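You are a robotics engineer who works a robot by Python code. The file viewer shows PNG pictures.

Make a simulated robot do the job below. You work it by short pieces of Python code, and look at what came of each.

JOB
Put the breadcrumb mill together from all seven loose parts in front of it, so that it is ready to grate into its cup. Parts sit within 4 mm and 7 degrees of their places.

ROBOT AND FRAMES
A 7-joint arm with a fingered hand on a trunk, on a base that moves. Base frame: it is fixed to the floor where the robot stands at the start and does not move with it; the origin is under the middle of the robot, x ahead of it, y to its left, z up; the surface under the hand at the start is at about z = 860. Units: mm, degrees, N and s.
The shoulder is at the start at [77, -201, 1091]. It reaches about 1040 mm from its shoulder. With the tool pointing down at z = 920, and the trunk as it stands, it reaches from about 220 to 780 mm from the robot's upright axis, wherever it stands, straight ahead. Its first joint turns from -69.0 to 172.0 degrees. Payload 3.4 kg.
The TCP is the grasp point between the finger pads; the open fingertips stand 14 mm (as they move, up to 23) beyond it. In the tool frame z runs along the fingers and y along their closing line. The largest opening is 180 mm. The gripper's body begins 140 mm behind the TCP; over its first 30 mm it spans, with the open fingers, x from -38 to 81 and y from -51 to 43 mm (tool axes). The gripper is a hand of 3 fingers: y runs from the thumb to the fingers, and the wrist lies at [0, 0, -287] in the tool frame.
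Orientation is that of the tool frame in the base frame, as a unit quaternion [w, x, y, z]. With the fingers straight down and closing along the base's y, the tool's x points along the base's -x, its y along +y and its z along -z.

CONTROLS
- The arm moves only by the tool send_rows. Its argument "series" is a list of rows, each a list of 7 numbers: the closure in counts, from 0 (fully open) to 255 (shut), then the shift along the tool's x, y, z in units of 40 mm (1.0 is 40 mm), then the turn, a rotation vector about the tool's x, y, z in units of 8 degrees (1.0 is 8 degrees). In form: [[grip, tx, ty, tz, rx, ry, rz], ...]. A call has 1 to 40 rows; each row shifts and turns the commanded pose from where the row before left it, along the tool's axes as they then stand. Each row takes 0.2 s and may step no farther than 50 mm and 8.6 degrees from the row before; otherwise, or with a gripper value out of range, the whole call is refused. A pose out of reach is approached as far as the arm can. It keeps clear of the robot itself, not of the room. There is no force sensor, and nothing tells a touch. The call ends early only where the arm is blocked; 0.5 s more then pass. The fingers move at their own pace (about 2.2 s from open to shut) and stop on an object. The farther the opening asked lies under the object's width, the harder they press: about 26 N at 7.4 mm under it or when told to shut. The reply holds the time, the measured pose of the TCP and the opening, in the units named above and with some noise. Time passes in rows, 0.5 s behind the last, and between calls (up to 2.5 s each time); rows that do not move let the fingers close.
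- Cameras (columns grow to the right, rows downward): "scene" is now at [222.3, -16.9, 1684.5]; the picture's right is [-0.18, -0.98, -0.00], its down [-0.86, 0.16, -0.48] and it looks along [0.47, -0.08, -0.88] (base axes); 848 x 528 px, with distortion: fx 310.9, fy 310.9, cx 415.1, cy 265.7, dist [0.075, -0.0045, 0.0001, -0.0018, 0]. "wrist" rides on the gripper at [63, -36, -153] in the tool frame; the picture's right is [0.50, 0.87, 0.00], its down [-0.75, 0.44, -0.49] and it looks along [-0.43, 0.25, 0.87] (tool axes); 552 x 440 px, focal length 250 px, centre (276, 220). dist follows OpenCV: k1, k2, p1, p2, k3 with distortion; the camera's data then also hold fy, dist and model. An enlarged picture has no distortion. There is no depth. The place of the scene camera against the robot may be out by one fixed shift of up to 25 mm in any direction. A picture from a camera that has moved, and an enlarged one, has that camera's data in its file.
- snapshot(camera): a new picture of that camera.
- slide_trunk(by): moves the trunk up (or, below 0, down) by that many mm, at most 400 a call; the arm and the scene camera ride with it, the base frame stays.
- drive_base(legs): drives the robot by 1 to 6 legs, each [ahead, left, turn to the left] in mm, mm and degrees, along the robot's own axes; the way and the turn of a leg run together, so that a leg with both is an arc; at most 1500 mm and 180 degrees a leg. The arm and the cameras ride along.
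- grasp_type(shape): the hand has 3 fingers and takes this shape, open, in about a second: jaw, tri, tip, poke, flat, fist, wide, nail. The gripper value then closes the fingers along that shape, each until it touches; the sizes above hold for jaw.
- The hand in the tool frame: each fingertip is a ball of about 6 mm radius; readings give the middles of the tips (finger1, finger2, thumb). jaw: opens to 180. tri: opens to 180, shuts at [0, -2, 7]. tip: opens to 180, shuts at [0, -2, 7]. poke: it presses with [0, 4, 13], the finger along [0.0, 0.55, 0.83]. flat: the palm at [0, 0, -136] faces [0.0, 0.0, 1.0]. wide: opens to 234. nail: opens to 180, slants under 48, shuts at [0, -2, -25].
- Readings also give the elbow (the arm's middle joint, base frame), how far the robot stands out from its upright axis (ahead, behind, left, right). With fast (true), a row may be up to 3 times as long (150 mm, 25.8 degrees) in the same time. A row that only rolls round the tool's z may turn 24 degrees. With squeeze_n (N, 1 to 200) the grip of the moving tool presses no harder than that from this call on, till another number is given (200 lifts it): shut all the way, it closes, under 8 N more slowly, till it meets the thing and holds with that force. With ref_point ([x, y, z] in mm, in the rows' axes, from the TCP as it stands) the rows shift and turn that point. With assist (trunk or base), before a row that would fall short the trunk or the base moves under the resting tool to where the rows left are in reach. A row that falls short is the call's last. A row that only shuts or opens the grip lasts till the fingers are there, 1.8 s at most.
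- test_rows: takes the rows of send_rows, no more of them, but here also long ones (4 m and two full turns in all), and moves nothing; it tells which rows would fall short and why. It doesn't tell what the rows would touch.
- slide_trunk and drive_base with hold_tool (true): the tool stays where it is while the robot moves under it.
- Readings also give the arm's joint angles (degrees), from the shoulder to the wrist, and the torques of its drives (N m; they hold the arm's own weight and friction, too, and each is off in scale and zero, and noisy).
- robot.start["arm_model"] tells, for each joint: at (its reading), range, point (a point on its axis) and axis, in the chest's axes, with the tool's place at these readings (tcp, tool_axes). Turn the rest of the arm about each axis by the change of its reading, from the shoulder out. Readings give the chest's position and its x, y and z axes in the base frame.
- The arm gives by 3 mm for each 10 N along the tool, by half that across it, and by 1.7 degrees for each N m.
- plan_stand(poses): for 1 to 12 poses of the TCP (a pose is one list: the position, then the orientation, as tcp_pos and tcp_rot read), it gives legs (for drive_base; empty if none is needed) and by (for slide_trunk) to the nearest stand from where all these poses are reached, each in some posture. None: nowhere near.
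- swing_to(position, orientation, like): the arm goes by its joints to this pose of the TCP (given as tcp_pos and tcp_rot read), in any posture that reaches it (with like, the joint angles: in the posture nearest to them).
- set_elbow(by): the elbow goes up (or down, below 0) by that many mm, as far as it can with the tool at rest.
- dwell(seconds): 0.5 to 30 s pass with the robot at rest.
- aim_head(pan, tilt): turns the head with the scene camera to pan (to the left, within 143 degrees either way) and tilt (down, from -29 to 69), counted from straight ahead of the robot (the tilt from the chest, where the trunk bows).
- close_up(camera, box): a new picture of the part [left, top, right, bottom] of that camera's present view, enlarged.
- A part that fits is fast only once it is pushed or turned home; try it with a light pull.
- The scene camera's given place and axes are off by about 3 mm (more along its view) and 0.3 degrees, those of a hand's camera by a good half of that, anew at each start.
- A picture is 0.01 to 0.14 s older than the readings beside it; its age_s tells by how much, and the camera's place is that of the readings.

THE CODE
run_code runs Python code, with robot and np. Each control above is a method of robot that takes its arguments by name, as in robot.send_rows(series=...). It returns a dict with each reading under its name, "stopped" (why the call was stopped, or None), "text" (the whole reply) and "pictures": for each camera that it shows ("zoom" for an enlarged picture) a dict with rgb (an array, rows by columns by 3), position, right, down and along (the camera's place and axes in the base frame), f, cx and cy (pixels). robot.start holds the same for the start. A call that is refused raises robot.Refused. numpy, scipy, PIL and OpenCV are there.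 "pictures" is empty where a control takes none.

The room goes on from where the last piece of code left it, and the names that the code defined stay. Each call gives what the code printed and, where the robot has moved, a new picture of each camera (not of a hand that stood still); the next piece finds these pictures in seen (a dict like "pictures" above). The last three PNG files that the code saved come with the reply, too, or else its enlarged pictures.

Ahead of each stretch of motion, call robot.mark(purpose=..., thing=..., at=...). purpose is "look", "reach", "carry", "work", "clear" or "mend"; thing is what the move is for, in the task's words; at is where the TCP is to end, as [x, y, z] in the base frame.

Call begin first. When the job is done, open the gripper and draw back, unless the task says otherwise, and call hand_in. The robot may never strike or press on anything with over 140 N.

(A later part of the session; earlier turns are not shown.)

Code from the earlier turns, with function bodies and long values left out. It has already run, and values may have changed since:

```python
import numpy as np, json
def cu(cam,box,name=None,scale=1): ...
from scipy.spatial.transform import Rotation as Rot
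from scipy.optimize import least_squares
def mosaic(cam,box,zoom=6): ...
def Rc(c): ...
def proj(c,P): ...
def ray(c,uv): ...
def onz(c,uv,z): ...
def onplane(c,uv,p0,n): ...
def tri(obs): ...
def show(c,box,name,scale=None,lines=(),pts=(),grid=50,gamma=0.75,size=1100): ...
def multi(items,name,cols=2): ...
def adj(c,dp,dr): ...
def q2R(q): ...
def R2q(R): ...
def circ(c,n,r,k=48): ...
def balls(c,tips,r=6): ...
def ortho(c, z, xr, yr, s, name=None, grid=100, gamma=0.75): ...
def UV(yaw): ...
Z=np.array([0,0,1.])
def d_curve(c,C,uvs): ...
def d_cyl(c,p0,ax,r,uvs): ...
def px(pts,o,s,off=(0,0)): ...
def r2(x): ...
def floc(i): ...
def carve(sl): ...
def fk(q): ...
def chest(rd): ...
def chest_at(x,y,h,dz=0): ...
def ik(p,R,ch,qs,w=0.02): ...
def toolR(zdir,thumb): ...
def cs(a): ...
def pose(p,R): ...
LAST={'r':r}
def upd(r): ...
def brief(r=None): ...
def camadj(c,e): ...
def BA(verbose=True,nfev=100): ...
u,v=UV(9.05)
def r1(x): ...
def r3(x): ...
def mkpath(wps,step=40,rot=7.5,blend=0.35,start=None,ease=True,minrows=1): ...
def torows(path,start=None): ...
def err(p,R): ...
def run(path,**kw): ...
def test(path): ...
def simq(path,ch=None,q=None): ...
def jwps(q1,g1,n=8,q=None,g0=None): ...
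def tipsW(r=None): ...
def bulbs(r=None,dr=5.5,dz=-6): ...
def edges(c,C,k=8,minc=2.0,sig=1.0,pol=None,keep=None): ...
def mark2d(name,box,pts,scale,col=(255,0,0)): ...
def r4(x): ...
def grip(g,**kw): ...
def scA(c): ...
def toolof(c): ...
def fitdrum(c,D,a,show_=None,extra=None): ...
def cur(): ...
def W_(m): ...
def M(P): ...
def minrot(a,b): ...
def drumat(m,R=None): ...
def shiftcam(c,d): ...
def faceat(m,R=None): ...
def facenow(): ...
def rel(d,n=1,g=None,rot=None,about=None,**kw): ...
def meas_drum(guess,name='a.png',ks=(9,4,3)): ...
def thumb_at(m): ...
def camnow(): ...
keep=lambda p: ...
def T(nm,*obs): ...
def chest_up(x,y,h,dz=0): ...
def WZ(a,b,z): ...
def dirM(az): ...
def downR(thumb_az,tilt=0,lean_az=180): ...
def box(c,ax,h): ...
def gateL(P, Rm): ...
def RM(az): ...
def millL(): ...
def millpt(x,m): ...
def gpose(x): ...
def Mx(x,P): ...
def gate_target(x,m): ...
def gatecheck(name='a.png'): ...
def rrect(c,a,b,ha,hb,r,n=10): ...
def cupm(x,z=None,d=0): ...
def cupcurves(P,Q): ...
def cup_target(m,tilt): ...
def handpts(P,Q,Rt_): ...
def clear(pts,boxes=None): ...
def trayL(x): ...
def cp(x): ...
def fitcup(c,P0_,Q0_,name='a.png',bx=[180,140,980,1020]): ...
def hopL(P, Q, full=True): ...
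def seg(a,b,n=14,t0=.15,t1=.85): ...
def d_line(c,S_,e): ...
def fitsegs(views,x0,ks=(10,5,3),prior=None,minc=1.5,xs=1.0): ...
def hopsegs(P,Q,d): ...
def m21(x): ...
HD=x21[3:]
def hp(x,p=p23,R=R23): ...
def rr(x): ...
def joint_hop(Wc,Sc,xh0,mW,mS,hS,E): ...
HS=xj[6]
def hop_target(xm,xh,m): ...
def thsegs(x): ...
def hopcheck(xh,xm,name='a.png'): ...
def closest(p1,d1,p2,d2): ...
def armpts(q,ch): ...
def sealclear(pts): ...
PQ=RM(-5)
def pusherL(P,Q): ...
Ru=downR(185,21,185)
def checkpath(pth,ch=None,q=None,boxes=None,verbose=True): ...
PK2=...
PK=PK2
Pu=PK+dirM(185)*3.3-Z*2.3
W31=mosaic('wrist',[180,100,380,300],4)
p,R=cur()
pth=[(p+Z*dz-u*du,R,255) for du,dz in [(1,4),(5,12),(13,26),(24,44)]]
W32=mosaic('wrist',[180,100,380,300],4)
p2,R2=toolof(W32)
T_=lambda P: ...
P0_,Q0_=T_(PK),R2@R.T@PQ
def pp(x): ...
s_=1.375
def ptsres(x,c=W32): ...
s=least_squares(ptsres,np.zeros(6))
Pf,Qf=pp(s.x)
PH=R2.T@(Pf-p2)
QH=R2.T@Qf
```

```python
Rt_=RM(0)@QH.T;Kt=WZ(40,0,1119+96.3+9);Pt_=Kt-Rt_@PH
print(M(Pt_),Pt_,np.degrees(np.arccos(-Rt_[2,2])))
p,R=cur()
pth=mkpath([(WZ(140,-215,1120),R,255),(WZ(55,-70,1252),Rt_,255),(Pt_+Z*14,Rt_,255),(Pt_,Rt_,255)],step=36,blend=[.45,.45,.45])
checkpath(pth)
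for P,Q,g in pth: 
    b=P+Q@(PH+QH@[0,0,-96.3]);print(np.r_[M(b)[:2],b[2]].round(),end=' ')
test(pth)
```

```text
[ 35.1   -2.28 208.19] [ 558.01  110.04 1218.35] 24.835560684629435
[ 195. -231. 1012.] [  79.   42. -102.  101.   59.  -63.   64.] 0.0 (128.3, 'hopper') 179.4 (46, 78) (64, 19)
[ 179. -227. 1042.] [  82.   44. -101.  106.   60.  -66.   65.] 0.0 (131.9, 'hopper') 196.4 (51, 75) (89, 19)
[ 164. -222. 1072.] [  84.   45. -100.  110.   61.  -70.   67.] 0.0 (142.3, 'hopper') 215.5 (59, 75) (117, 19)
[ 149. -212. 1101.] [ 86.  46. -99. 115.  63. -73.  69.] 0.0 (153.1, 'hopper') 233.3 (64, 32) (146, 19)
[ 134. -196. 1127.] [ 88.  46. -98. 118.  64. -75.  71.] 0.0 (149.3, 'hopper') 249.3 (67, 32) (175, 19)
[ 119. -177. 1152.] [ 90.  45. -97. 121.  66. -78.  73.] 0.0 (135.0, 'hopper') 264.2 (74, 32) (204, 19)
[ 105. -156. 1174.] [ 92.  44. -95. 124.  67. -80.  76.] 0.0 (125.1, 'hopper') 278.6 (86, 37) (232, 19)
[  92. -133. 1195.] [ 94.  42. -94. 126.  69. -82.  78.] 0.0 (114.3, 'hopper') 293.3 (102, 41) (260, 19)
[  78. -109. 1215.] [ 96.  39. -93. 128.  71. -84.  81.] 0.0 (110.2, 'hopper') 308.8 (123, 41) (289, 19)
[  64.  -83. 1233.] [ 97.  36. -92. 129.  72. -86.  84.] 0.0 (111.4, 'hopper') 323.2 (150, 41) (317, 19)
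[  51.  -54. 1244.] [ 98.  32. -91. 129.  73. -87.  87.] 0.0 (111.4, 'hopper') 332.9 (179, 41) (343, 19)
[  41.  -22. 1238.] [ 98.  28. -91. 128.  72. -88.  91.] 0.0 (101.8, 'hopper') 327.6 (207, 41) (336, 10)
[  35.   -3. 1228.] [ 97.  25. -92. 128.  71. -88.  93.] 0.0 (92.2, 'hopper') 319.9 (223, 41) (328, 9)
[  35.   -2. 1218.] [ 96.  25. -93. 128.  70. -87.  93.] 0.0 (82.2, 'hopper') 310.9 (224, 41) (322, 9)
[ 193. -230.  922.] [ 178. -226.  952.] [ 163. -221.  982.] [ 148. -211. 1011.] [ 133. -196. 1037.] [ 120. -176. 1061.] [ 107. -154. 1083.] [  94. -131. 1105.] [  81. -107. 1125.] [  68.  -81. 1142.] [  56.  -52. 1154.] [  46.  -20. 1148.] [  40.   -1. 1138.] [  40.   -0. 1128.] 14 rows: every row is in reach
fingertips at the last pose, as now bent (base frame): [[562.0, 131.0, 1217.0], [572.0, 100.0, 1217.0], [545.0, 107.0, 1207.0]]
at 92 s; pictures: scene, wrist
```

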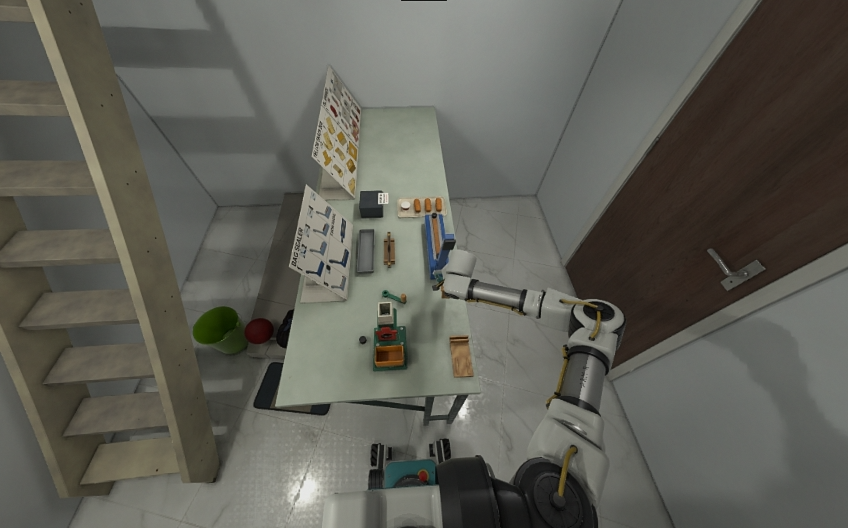

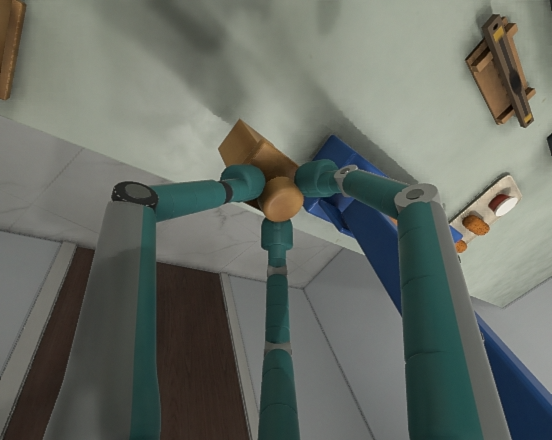

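```python
robot.mark(purpose='carry',thing='pusher',at=[float(a) for a in Pt_])
r=run(pth)
W33=mosaic('wrist',[170,70,340,240],5)
p2,R2=toolof(W33)
print(HD,HS)
show(W33,[0,0,850,850],'a.png',lines=pusherL(p2+R2@PH,R2@QH),grid=100)
```

```text
14 rows; err pos(u,v,z) [-1.71  0.36  0.37] rot(u,v,z) [0.27 0.1  0.14]
t 95.3 tcp [556.1, 111.2, 1218.9] [0.121, 0.56, 0.8, 0.178] w 25.9 
 tips [[16.6, 10.4, 7.2], [-15.5, 9.5, 6.3], [-0.2, -15.1, 5.8]] 
 q [96.8, 24.6, -92.7, 128.5, 70.0, -87.6, 94.0] tau [28.88, -0.95, 9.73, -1.21, -0.99, 0.06, -0.13] 
 elbow [490.1, -291.5, 1475.5] base [60.0, -21.0, 8.9] chest [66.9, -27.7, 1432.1] [-539.0, 3.0]
[17.67 21.65 21.76 25.79 26.19 29.86 17.51 21.33] 0.9918648601846446
at 95 s; pictures: scene, wrist, a.png
```

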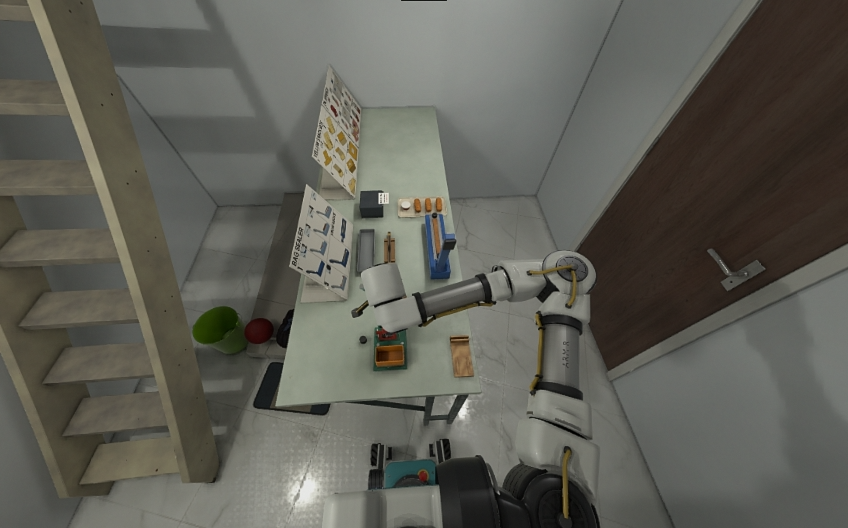

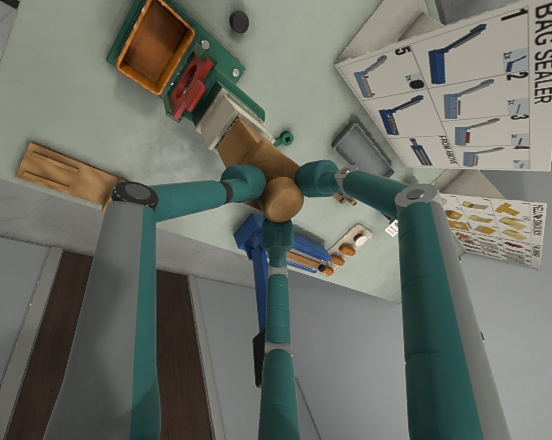

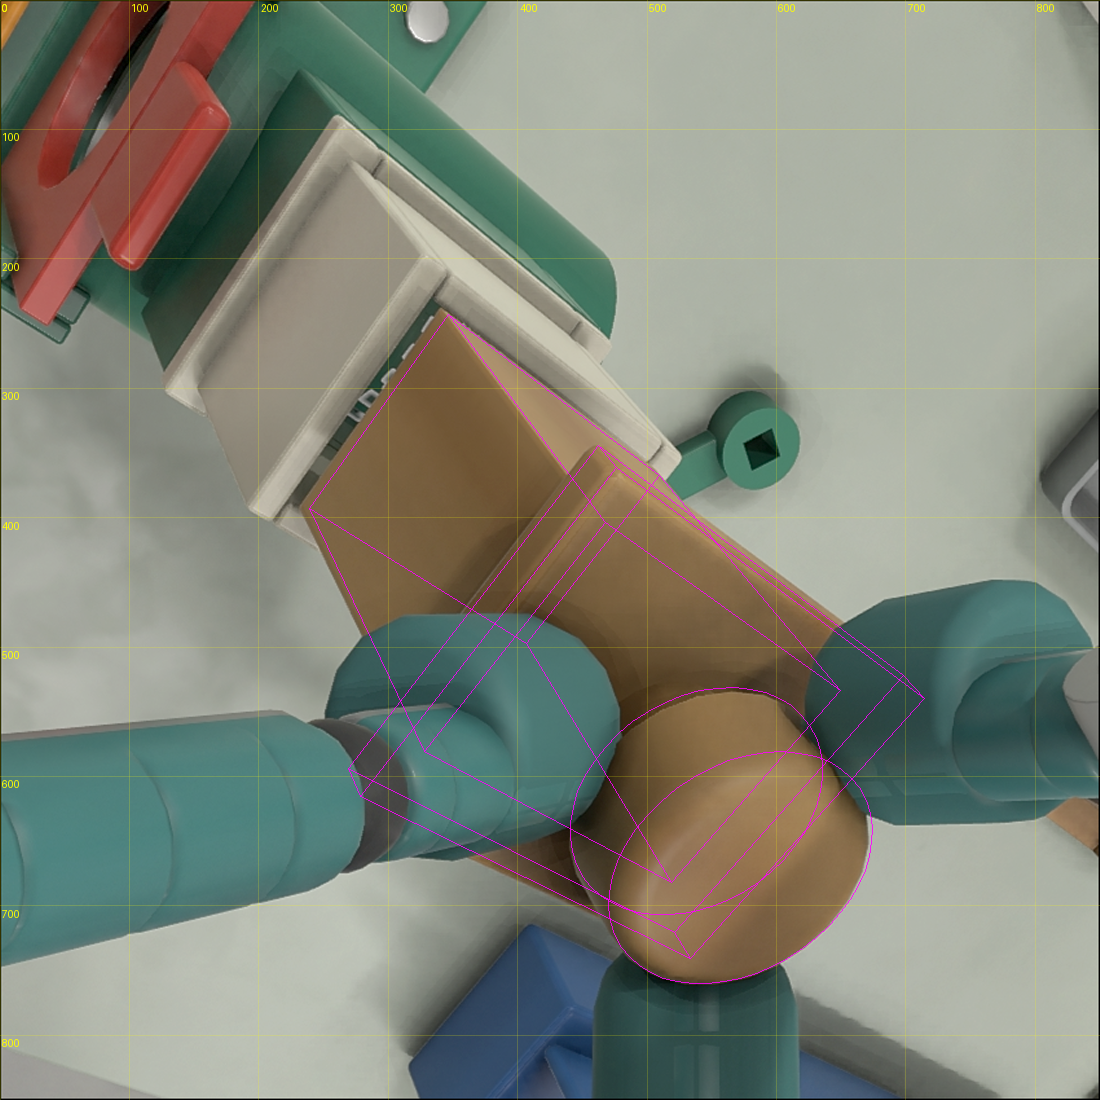

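```python
W34=mosaic('wrist',[190,80,290,190],6)
print(W34['rgb'].shape)
show(W34,[0,0,600,660],'a.png',grid=50)
H0=WZ(40,0,1119);HQ=RM(90)
def hopL2(P,Q):
    return box(P,Q.T,[17.6,21.5,0])[:1]+box(P-Q[:,2]*23,Q.T,[21.6,25.6,23])+box(P-Q[:,2]*48,Q.T,[26,29.6,2])
show(W34,[0,0,600,660],'b.png',grid=0,lines=hopL2(H0,HQ))
```

```text
(660, 599, 3)
at 95 s; pictures: a.png, b.png
```

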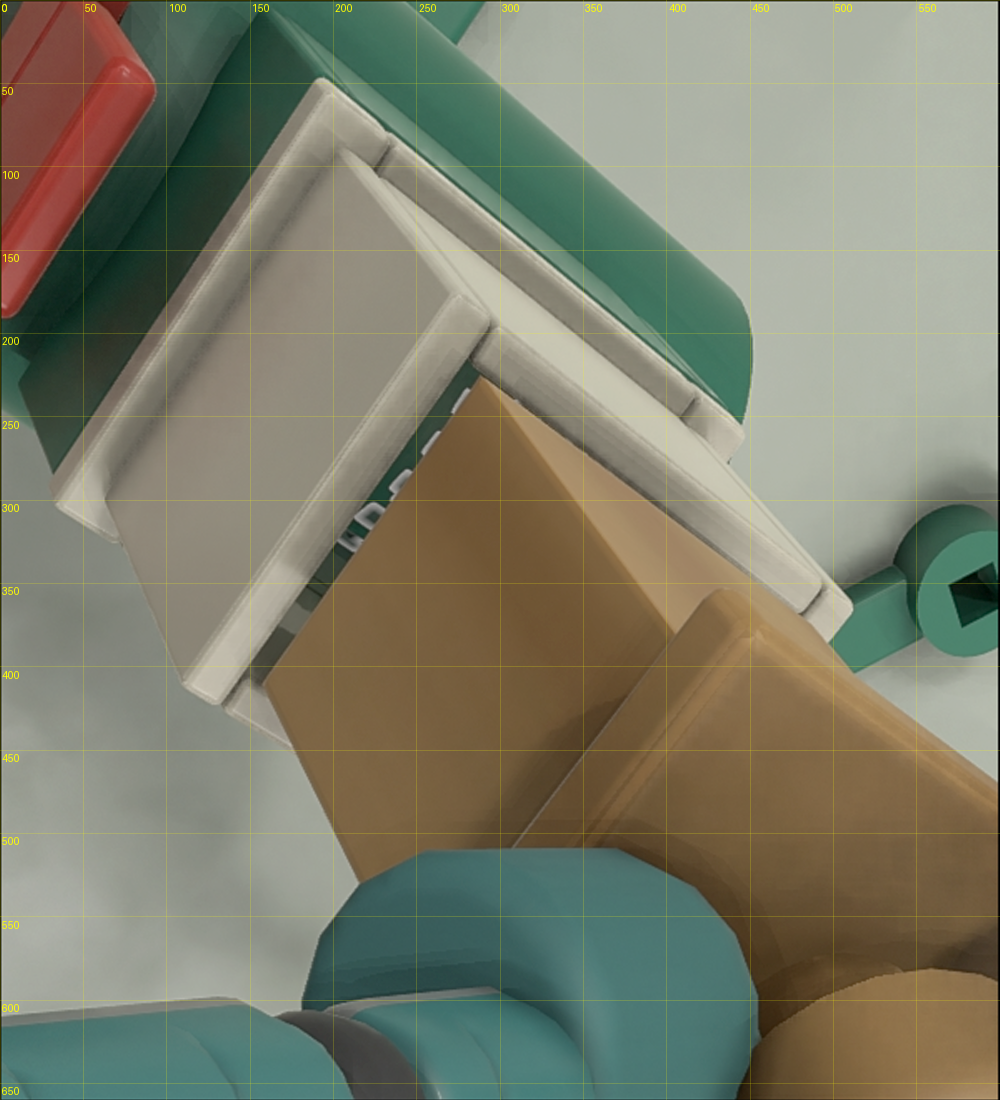

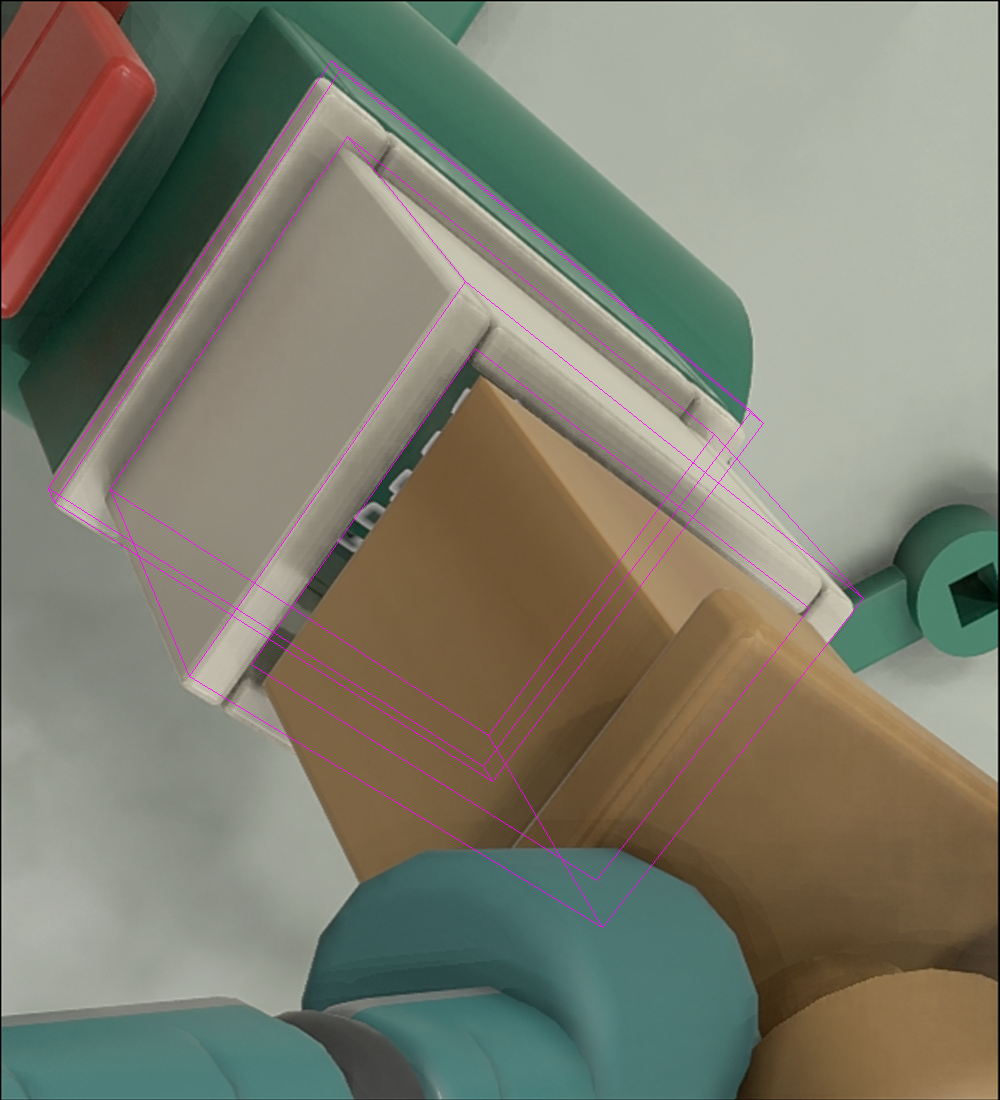

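```python
def fit_hop_push(c,PH,QH,hx0=(0,-1.3,0,0),plot=True):
    p2,R2=toolof(c)
    def hs(x):
        P=H0+u*x[0]+v*x[1]+Z*x[2];Q=RM(x[3]);L=lambda a,b,z:P+Q@[a,b,z]
        ia,ib,oa,ob,fa,fb=21.5,17.6,25.6,21.6,29.6,26.0
        return [seg(L(-ia,-ib,-.3),L(-ia,ib,-.3),t0=.05,t1=.95),seg(L(-ia,ib,-.3),L(ia,ib,-.3),t0=.03,t1=.14,n=5),
                seg(L(-oa,-ob,0),L(-oa,-ob,-44),t0=.1,t1=.6),seg(L(oa,ob,0),L(oa,ob,-44),t0=.1,t1=.5),
                seg(L(-oa,-ob,-.3),L(oa,-ob,-.3),t0=.03,t1=.2,n=6),seg(L(oa,-ob,-.3),L(oa,ob,-.3),t0=.88,t1=.97,n=4),
                seg(L(-fa,-fb,-50),L(-fa,fb,-50)),seg(L(-fa,fb,-50),L(fa,fb,-50))]
    xh,E,res=fitsegs([(lambda x:c,hs,1)],hx0,ks=(6,4,3),prior=lambda x:np.array([x[2]/.5,x[3]/.5]))
    print('hopper',xh.round(2),res)
    def pp(x): return p2+R2@PH+x[:3],Rot.from_rotvec(np.radians(x[3:6])).as_matrix()@R2@QH
    def ps(x):
        P,Q=pp(x);L=lambda a,b,z:P+Q@[a,b,z];a,b=20.3,16.3
        return [seg(L(-a,-b,-96.3),L(-a,b,-96.3)),seg(L(-a,-b,-96.3),L(-a,-b,-33),t0=.05,t1=.35),seg(L(-a,b,-96.3),L(-a,b,-33),t0=.05,t1=.45),seg(L(-a,b,-96.3),L(a,b,-96.3),t0=.1,t1=.7),
                seg(L(-26.5,-22.3,-33.3),L(-26.5,22.3,-33.3),t0=.5,t1=.9)]
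    xp,E2,res=fitsegs([(lambda x:c,ps,1)],np.zeros(6),ks=(10,5,3),prior=lambda x:np.r_[x[:3]/.1,x[3:]/1])
    P,Q=pp(xp);print('pusher',xp.round(2),res)
    Hc=H0+u*xh[0]+v*xh[1]+Z*xh[2];b=P+Q@[0,0,-96.3]
    print('bottom - hopper top (u,v,z)',(RM(0).T@(b-Hc)).round(2),'rot',np.degrees(Rot.from_matrix(RM(xh[3]).T@Q).as_rotvec()).round(2))
    if plot: show(c,[0,0,c['rgb'].shape[1],c['rgb'].shape[0]],'a.png',grid=0,lines=hopL2(Hc,RM(90+xh[3]))+[(l,(0,255,255,255)) for l in pusherL(P,Q)])
    return Hc,RM(xh[3]),P,Q
Hc,HQc,Pf,Qf=fit_hop_push(W34,PH,QH)
```

```text
hopper [-0.52 -0.87  0.89 -0.19] [[0.4, -0.8, 0.2, 0.0, 0.4, 0.1, -0.7, 1.4]]
pusher [-0.55 -0.01  0.02 -0.14  1.33 -0.25] [[0.8, 0.2, -0.2, -0.0, -0.0]]
bottom - hopper top (u,v,z) [-4.15  1.87  8.53] rot [0.34 1.44 0.09]
at 95 s; pictures: a.png
```

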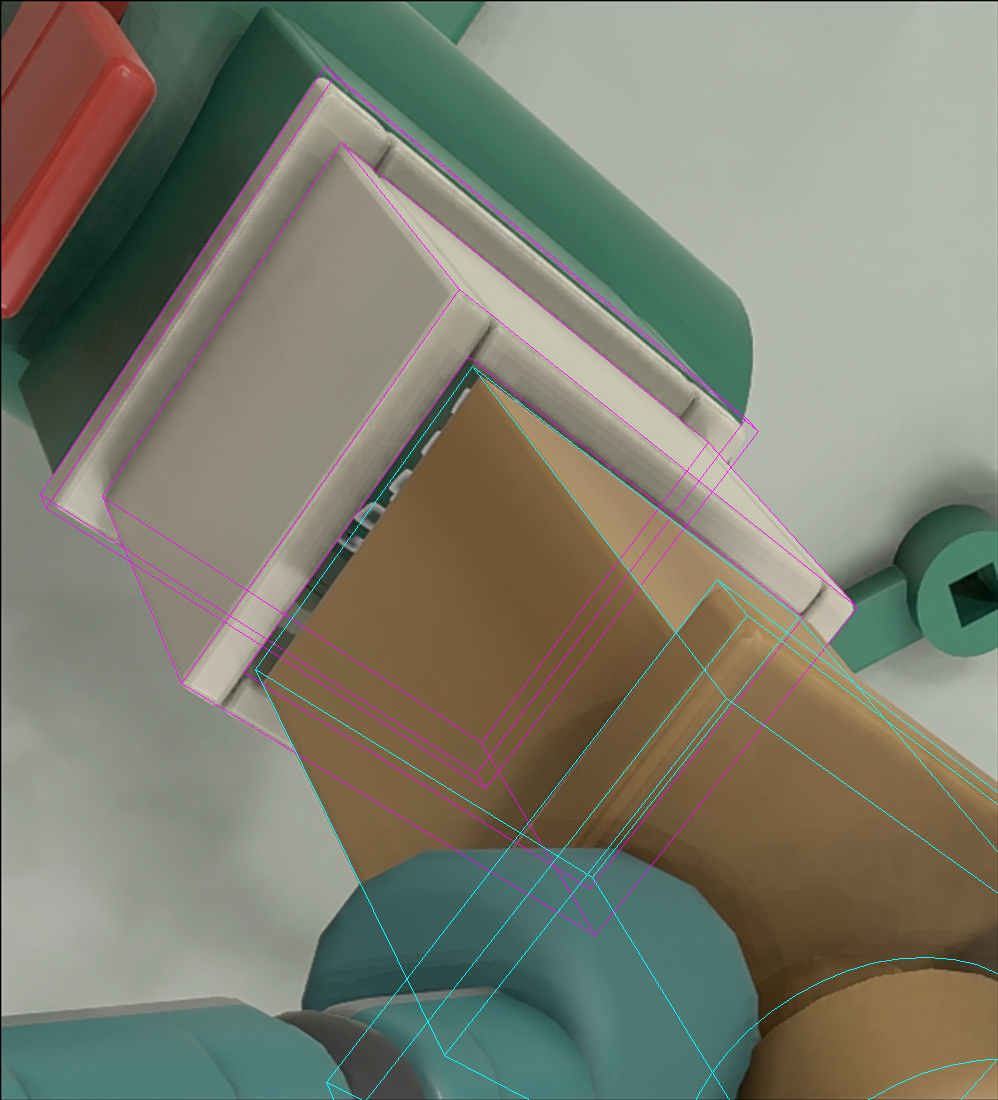

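```python
def fitpush(c,pts,PH,QH,s_):
    p2,R2=toolof(c)
    def pp(x): return p2+R2@PH+x[:3],Rot.from_rotvec(np.radians(x[3:6])).as_matrix()@R2@QH
    def rr(x):
        P,Q=pp(x);L=lambda a,b,z:P+Q@[a,b,z];g=lambda k:np.array(pts[k],float)/s_
        o=[proj(c,L(-20.3,16.3,-96.3))[0]-g('A'),proj(c,L(-20.3,-16.3,-96.3))[0]-g('B'),
           d_line(c,np.array([L(-20.3,16.3,-96.3),L(-20.3,16.3,-33)]),g('Av')),d_line(c,np.array([L(-20.3,16.3,-96.3),L(20.3,16.3,-96.3)]),g('Au')),
           d_line(c,np.array([L(-20.3,-16.3,-96.3),L(-20.3,-16.3,-33)]),g('Bv'))]
        return np.concatenate(o+[x[:3]/.3,x[3:]/1.5])
    s=least_squares(rr,np.zeros(6));print(s.x.round(2),s.fun.round(1));return pp(s.x)
Pf,Qf=fitpush(W34,dict(A=(482,376),B=(263,683),Av=[(673,629)],Au=[(722,553),(800,612)],Bv=[(360,882)]),PH,QH,1100/660)
b=Pf+Qf@[0,0,-96.3]
print('bottom - hopper top (u,v,z)',(RM(0).T@(b-Hc)).round(2),'rot',np.degrees(Rot.from_matrix(HQc.T@Qf).as_rotvec()).round(2))
show(W34,[0,0,600,660],'a.png',grid=0,lines=hopL2(Hc,RM(90))+[(l,(0,255,255,255)) for l in pusherL(Pf,Qf)]+[(box(Hc,RM(0).T,[20.3,16.3,0])[0],(255,255,0,255))])
```

```text
[-0.03 -0.01  0.39  0.01  1.05  0.64] [-1.7 -0.5  2.  -1.5 -1.2 -1.4 -0.9  2.1 -0.1 -0.   1.3  0.   0.7  0.4]
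bottom - hopper top (u,v,z) [-3.12  1.95  8.89] rot [0.45 1.13 0.98]
at 95 s; pictures: a.png
```

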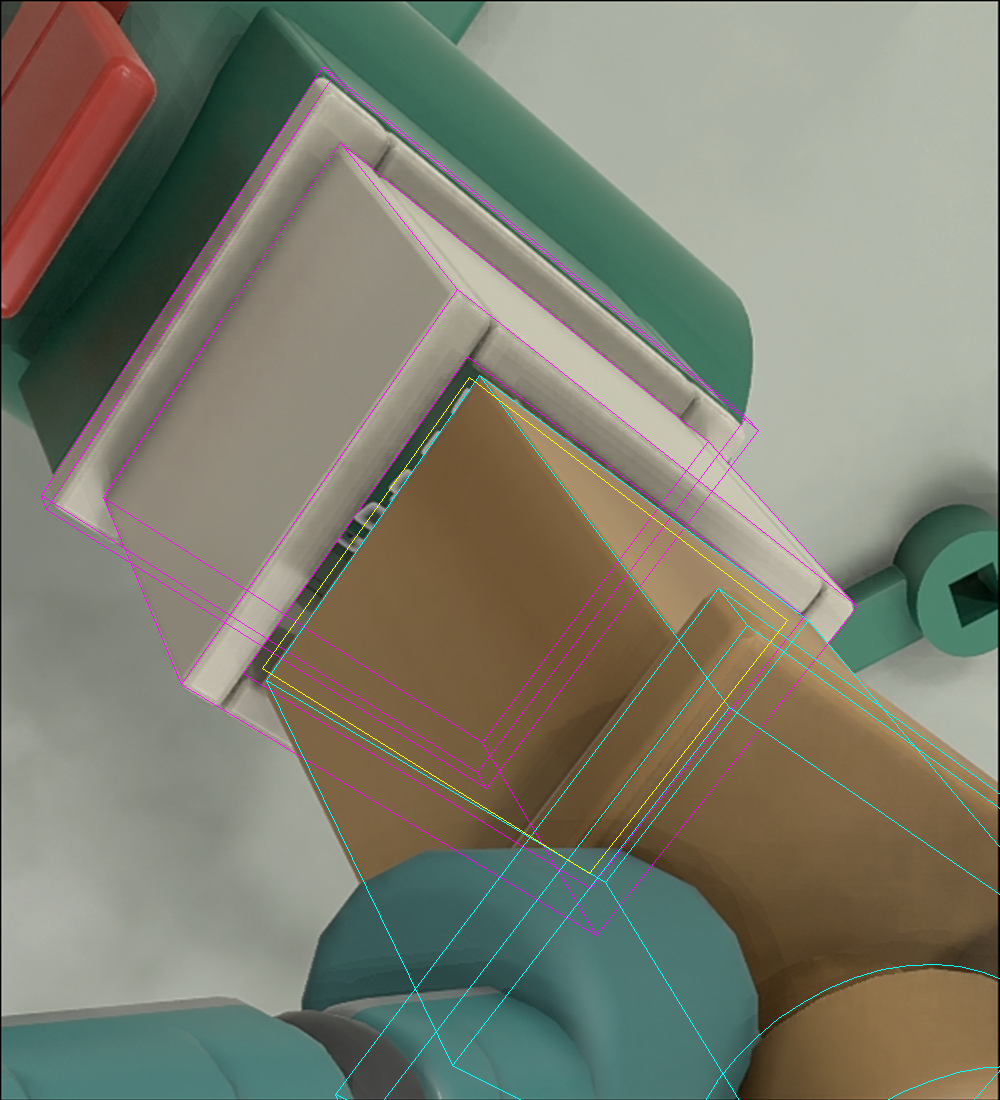

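```python
p2,R2=toolof(W34);PH=R2.T@(Pf-p2);QH=R2.T@Qf
r=rel((3.0,-1.8,-7.5),n=2,rot=(-.4,-1.1,-.5),about=b)
W35=mosaic('wrist',[190,80,290,190],6)
p2,R2=toolof(W35)
show(W35,[0,0,600,660],'a.png',grid=0)
show(W35,[0,0,600,660],'b.png',grid=0,lines=hopL2(Hc,RM(90))+[(l,(0,255,255,255)) for l in pusherL(p2+R2@PH,R2@QH)])
```

```text
2 rows; err pos(u,v,z) [-1.2   0.44  0.99] rot(u,v,z) [-0.18 -0.01  0.08]
t 96.0 tcp [558.0, 111.2, 1210.8] [0.131, 0.562, 0.796, 0.18] w 25.9 
 tips [[16.6, 10.4, 7.2], [-15.5, 9.5, 6.3], [-0.2, -15.1, 5.8]] 
 q [96.2, 24.3, -93.9, 129.0, 67.8, -88.0, 95.2] tau [28.44, -0.73, 9.86, -0.77, -0.84, -0.14, -0.17] 
 elbow [490.1, -291.2, 1471.3] base [60.0, -21.0, 8.9] chest [66.8, -27.6, 1432.1] [-539.0, 3.0]
at 96 s; pictures: scene, wrist, a.png, b.png
```

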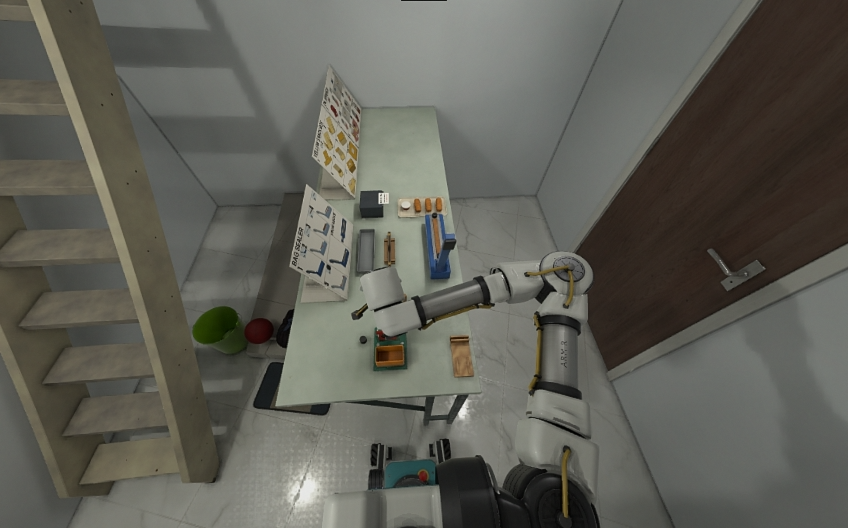

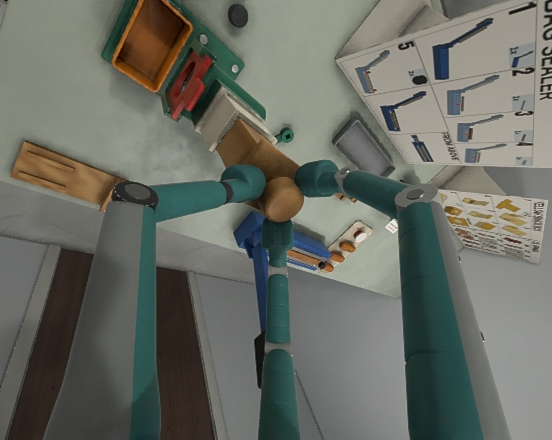

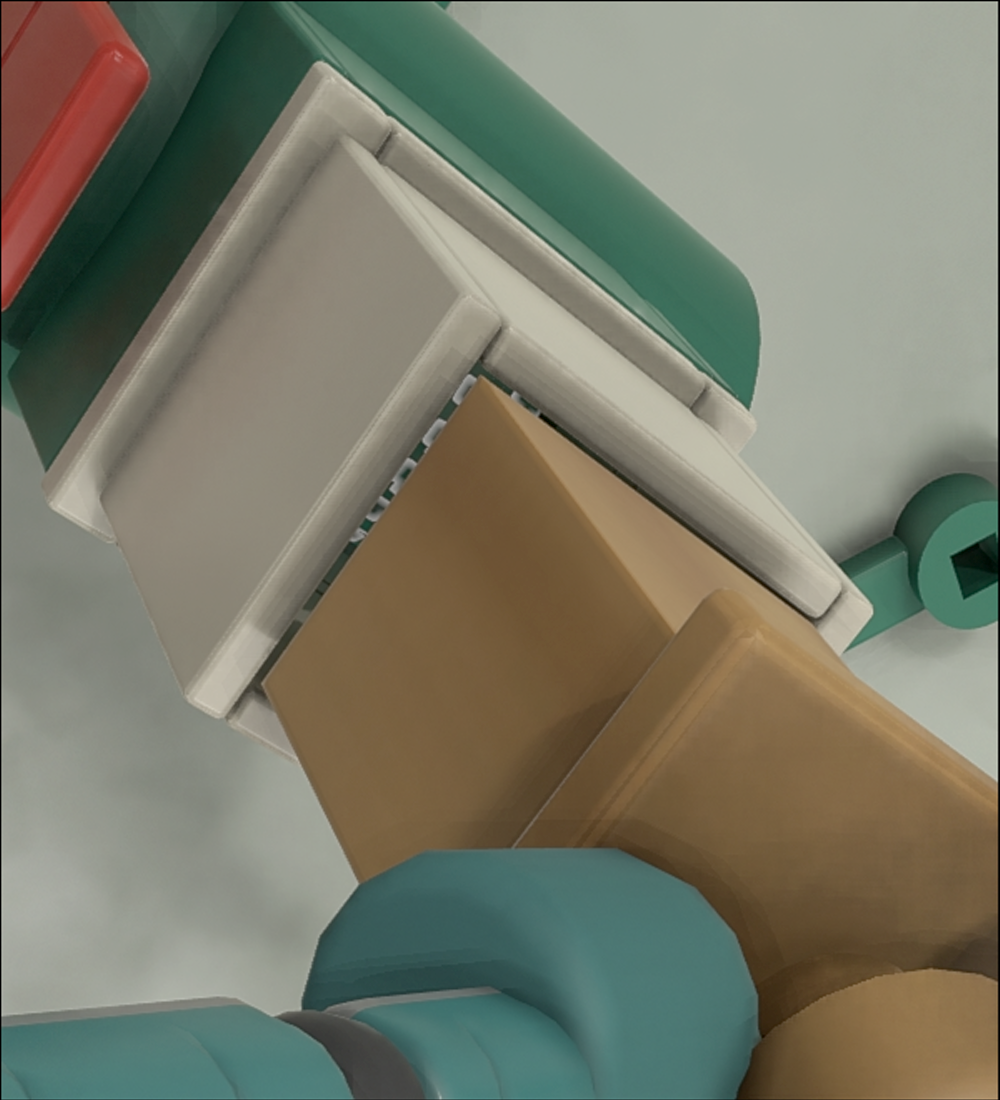

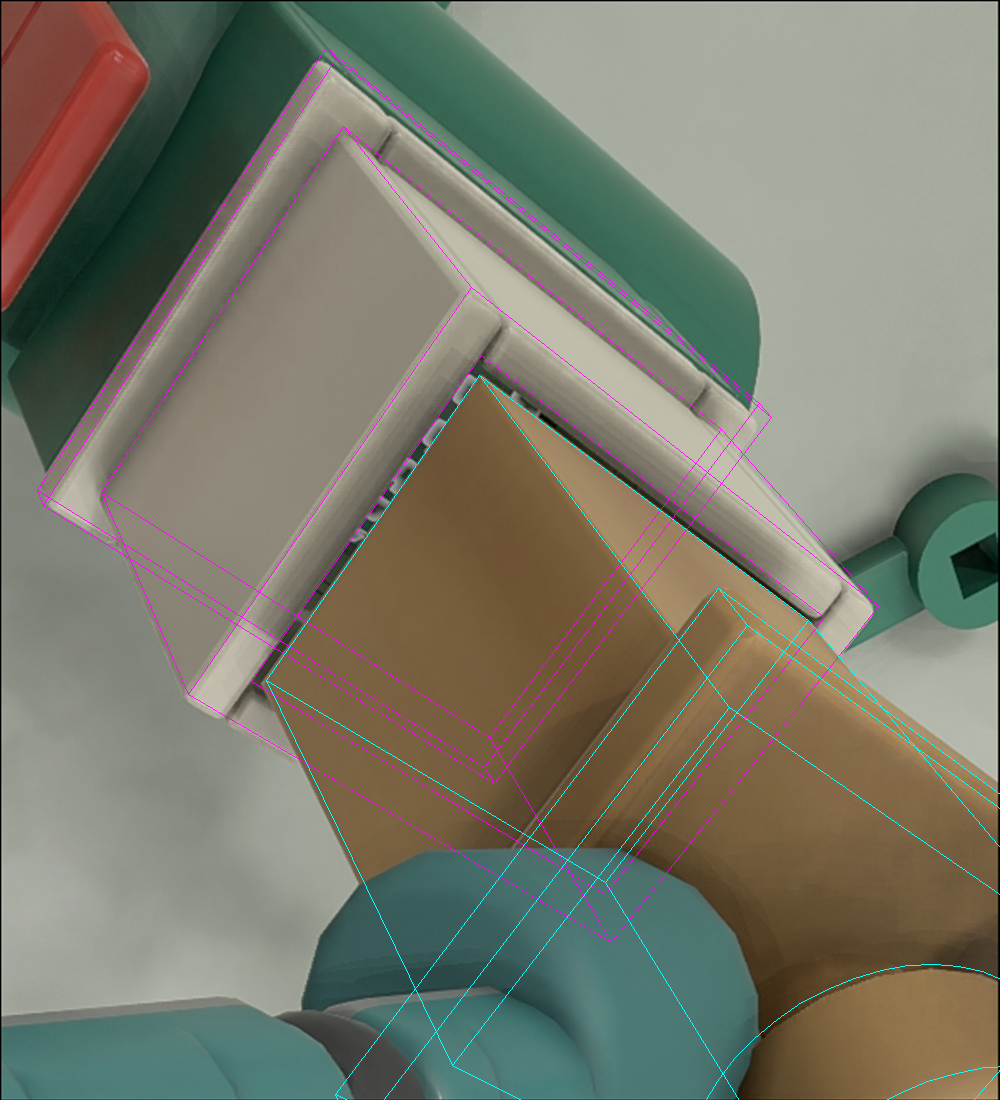

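```python
p,R=cur()
pth=[(p+u*.7-v*.3-Z*dz,R,255) for dz in (2.5,6.5,12)]
r=run(pth)
W36=mosaic('wrist',[190,80,290,190],6)
p2,R2=toolof(W36)
show(W36,[0,0,600,660],'b.png',grid=0,lines=hopL2(Hc,RM(90))[:1]+[(l,(0,255,255,255)) for l in pusherL(p2+R2@PH,R2@QH)])
```

```text
3 rows; err pos(u,v,z) [1.74 0.09 0.38] rot(u,v,z) [0.13 0.01 0.  ]
t 97.2 tcp [557.8, 110.8, 1200.8] [0.131, 0.562, 0.796, 0.18] w 25.2 
 tips [[16.6, 10.4, 7.2], [-15.5, 9.5, 6.3], [-0.2, -15.1, 5.8]] 
 q [95.2, 24.2, -94.9, 128.9, 66.2, -87.6, 95.4] tau [29.1, -0.86, 9.9, -1.06, -0.9, -0.1, -0.02] 
 elbow [490.6, -288.4, 1465.1] base [60.0, -21.0, 8.9] chest [66.8, -27.9, 1432.1] [-539.0, 3.0]
at 97 s; pictures: scene, wrist, b.png
```

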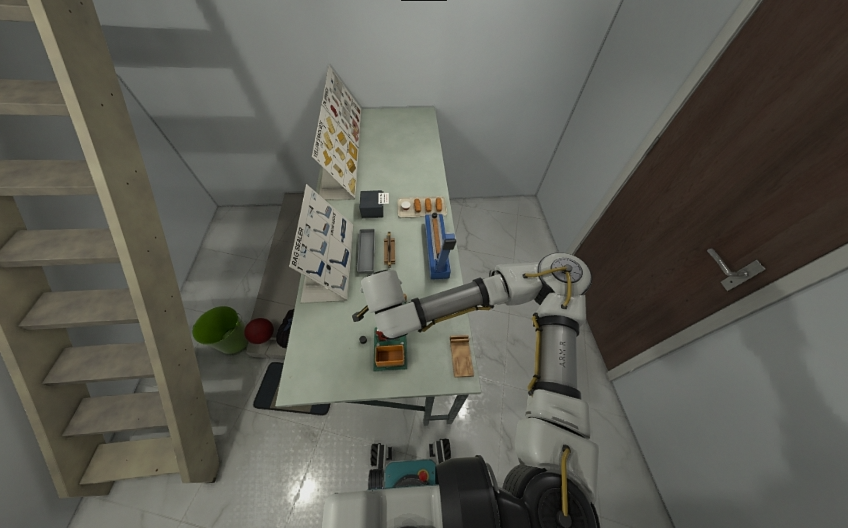

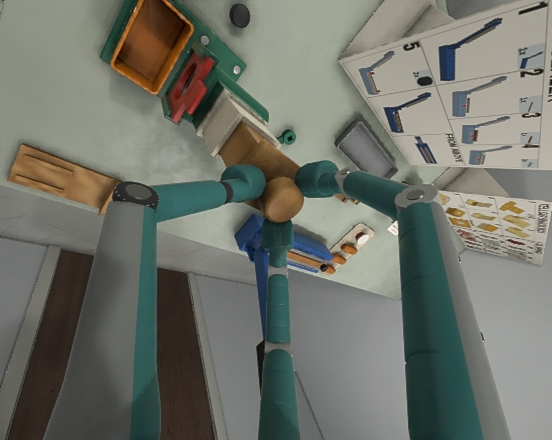

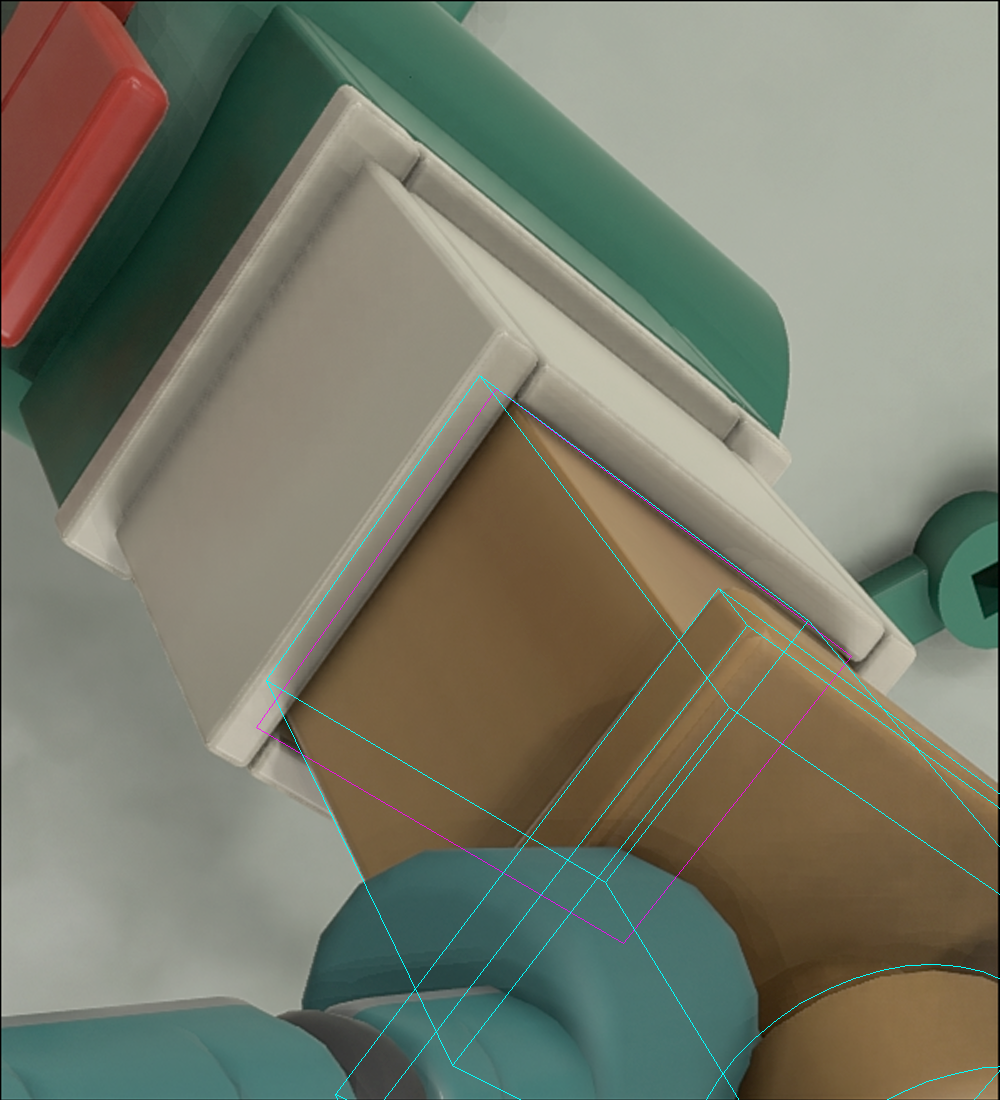

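```python
p,R=cur()
robot.mark(purpose='carry',thing='pusher',at=[float(a) for a in p-Z*52])
pth=[(p+u*.5-Z*dz,R,255) for dz in (6,16,28,39,46,50,52)]
r=run(pth)
W37=mosaic('wrist',[190,90,330,240],6)
p2,R2=toolof(W37);print(p2-p,M(p2+R2@PH))
show(W37,[0,0,840,900],'b.png',grid=0,lines=hopL2(Hc,RM(90))[:3]+[(l,(0,255,255,255)) for l in pusherL(p2+R2@PH,R2@QH)[:8]])
show(W37,[0,0,840,900],'a.png',grid=0)
```

```text
7 rows; err pos(u,v,z) [ 0.56  1.59 -0.32] rot(u,v,z) [-0.14 -0.35 -0.2 ]
t 98.9 tcp [559.2, 111.2, 1147.5] [0.133, 0.562, 0.796, 0.182] w 25.2 
 tips [[15.9, 10.7, 6.0], [-16.0, 10.5, 7.2], [-0.2, -15.1, 5.8]] 
 q [89.6, 24.0, -100.2, 128.1, 57.1, -85.3, 96.9] tau [28.35, -0.63, 9.1, 0.79, -0.75, -0.18, 0.05] 
 elbow [491.2, -286.8, 1434.8] base [60.0, -21.0, 8.9] chest [67.0, -26.4, 1438.5] [-539.0, 3.0]
[  0.8    1.74 -52.32] [ 41.67   1.05 144.5 ]
at 99 s; pictures: scene, wrist, b.png, a.png
```

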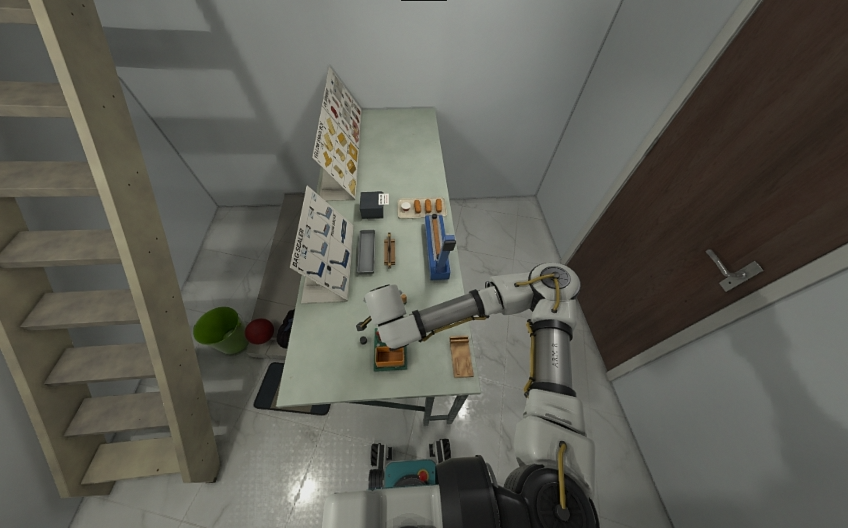

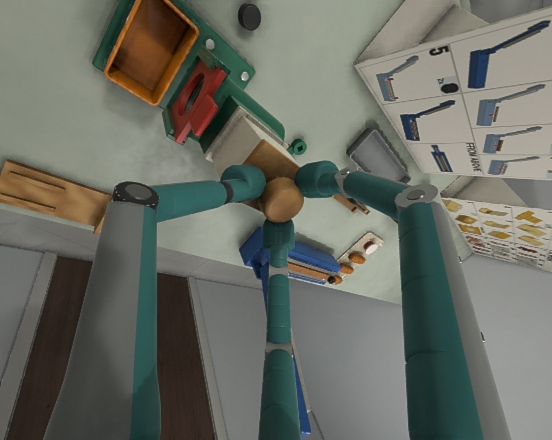

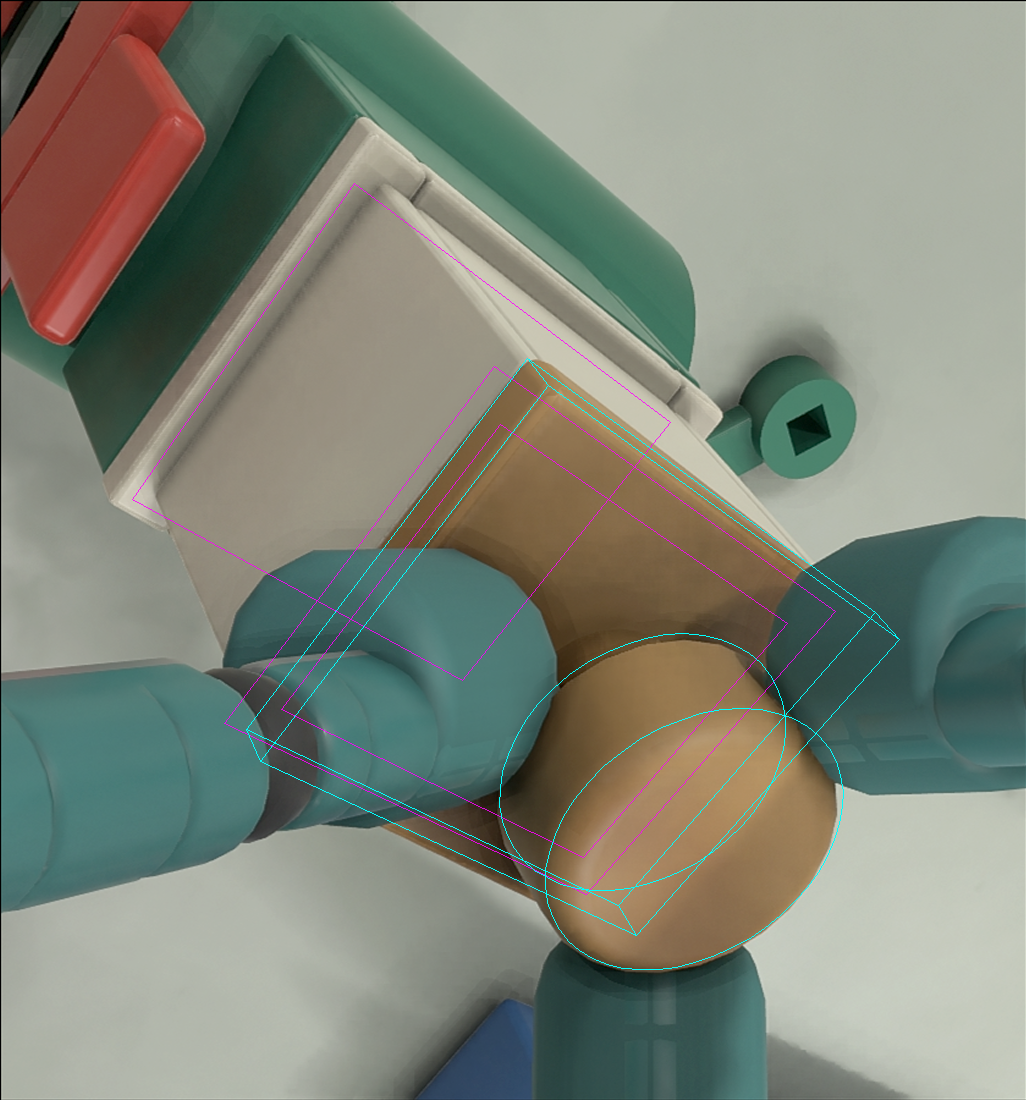

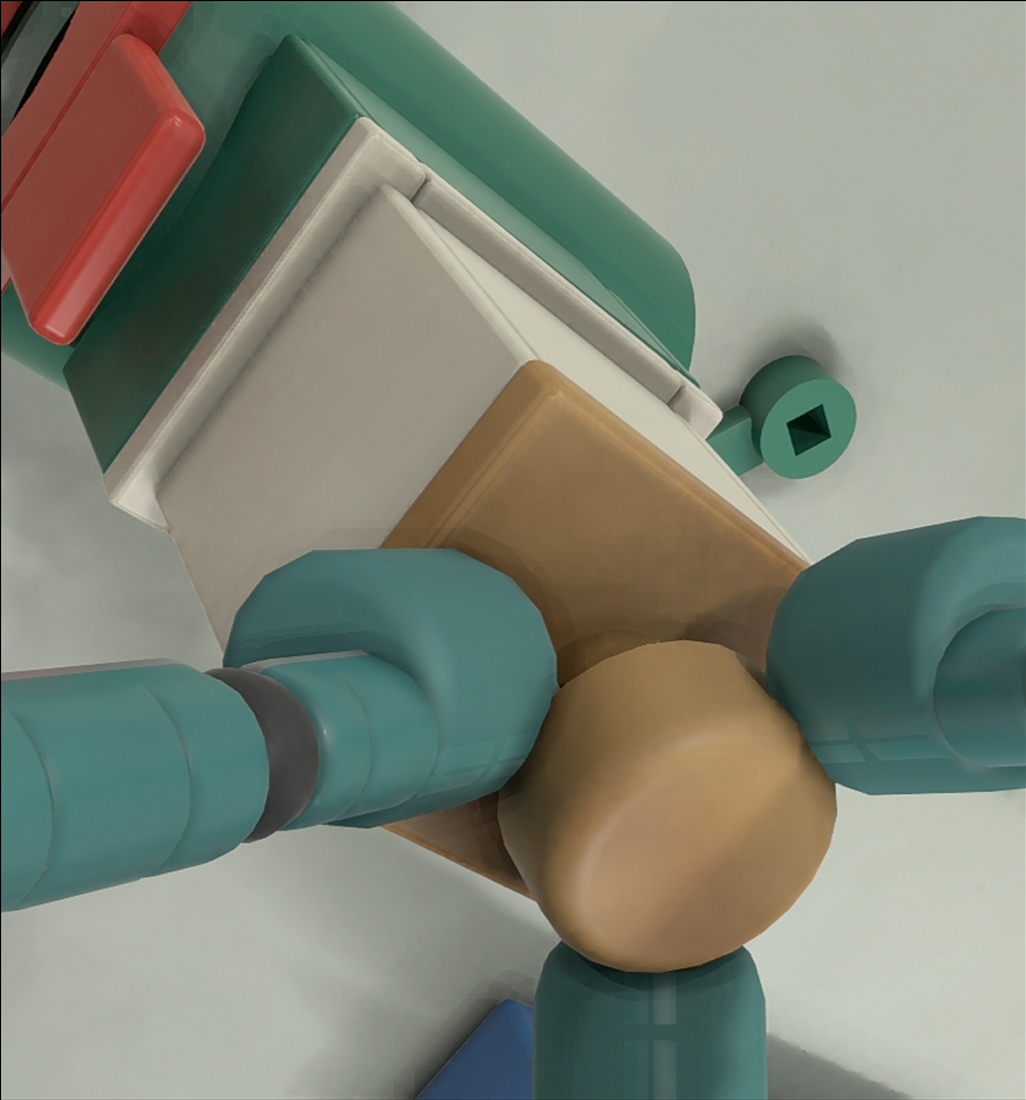

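```python
r=LAST['r'];print({k:v_ for k,v_ in r.items() if k not in('pictures','text')})
S9=mosaic('scene',[330,230,620,528],3);S9['head']=8.9;S9a=scA(S9)
print(S9['rgb'].shape)
G=[np.array([WZ(a,b,0) for b in np.linspace(-1000,100,12)]) for a in range(-600,500,200)]+[np.array([WZ(a,b,0) for a in np.linspace(-600,400,11)]) for b in range(-1000,200,200)]
show(S9a,[0,0,S9['rgb'].shape[1],S9['rgb'].shape[0]],'a.png',lines=G,grid=100,gamma=.6)
```

```text
{'stopped': None, 'time': 98.9, 'tcp_pos': [559.2, 111.2, 1147.5], 'tcp_rot': [0.133, 0.562, 0.796, 0.182], 'width': 25.2, 'shape': 'jaw', 'fingertips': [[15.9, 10.7, 6.0], [-16.0, 10.5, 7.2], [-0.2, -15.1, 5.8]], 'joint angles': [89.6, 24.0, -100.2, 128.1, 57.1, -85.3, 96.9], 'joint torques': [28.35, -0.63, 9.1, 0.79, -0.75, -0.18, 0.05], 'elbow': [491.2, -286.8, 1434.8], "joints allow a turn about the tool's z of": [100.0, -290.0], 'trunk travel left (down, up)': [-539.0, 3.0], 'robot x, y, heading': [60.0, -21.0, 8.9], 'stands out': [541.0, 280.0, 243.0, 401.0], 'chest position': [67.0, -26.4, 1438.5], 'chest axes': [[0.9879, 0.1553, -0.0019], [-0.1553, 0.9879, 0.0027], [0.0023, -0.0024, 1.0]], 'head pan, tilt': [-2.9, 55.1]}
(865, 859, 3)
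at 99 s; pictures: a.png
```

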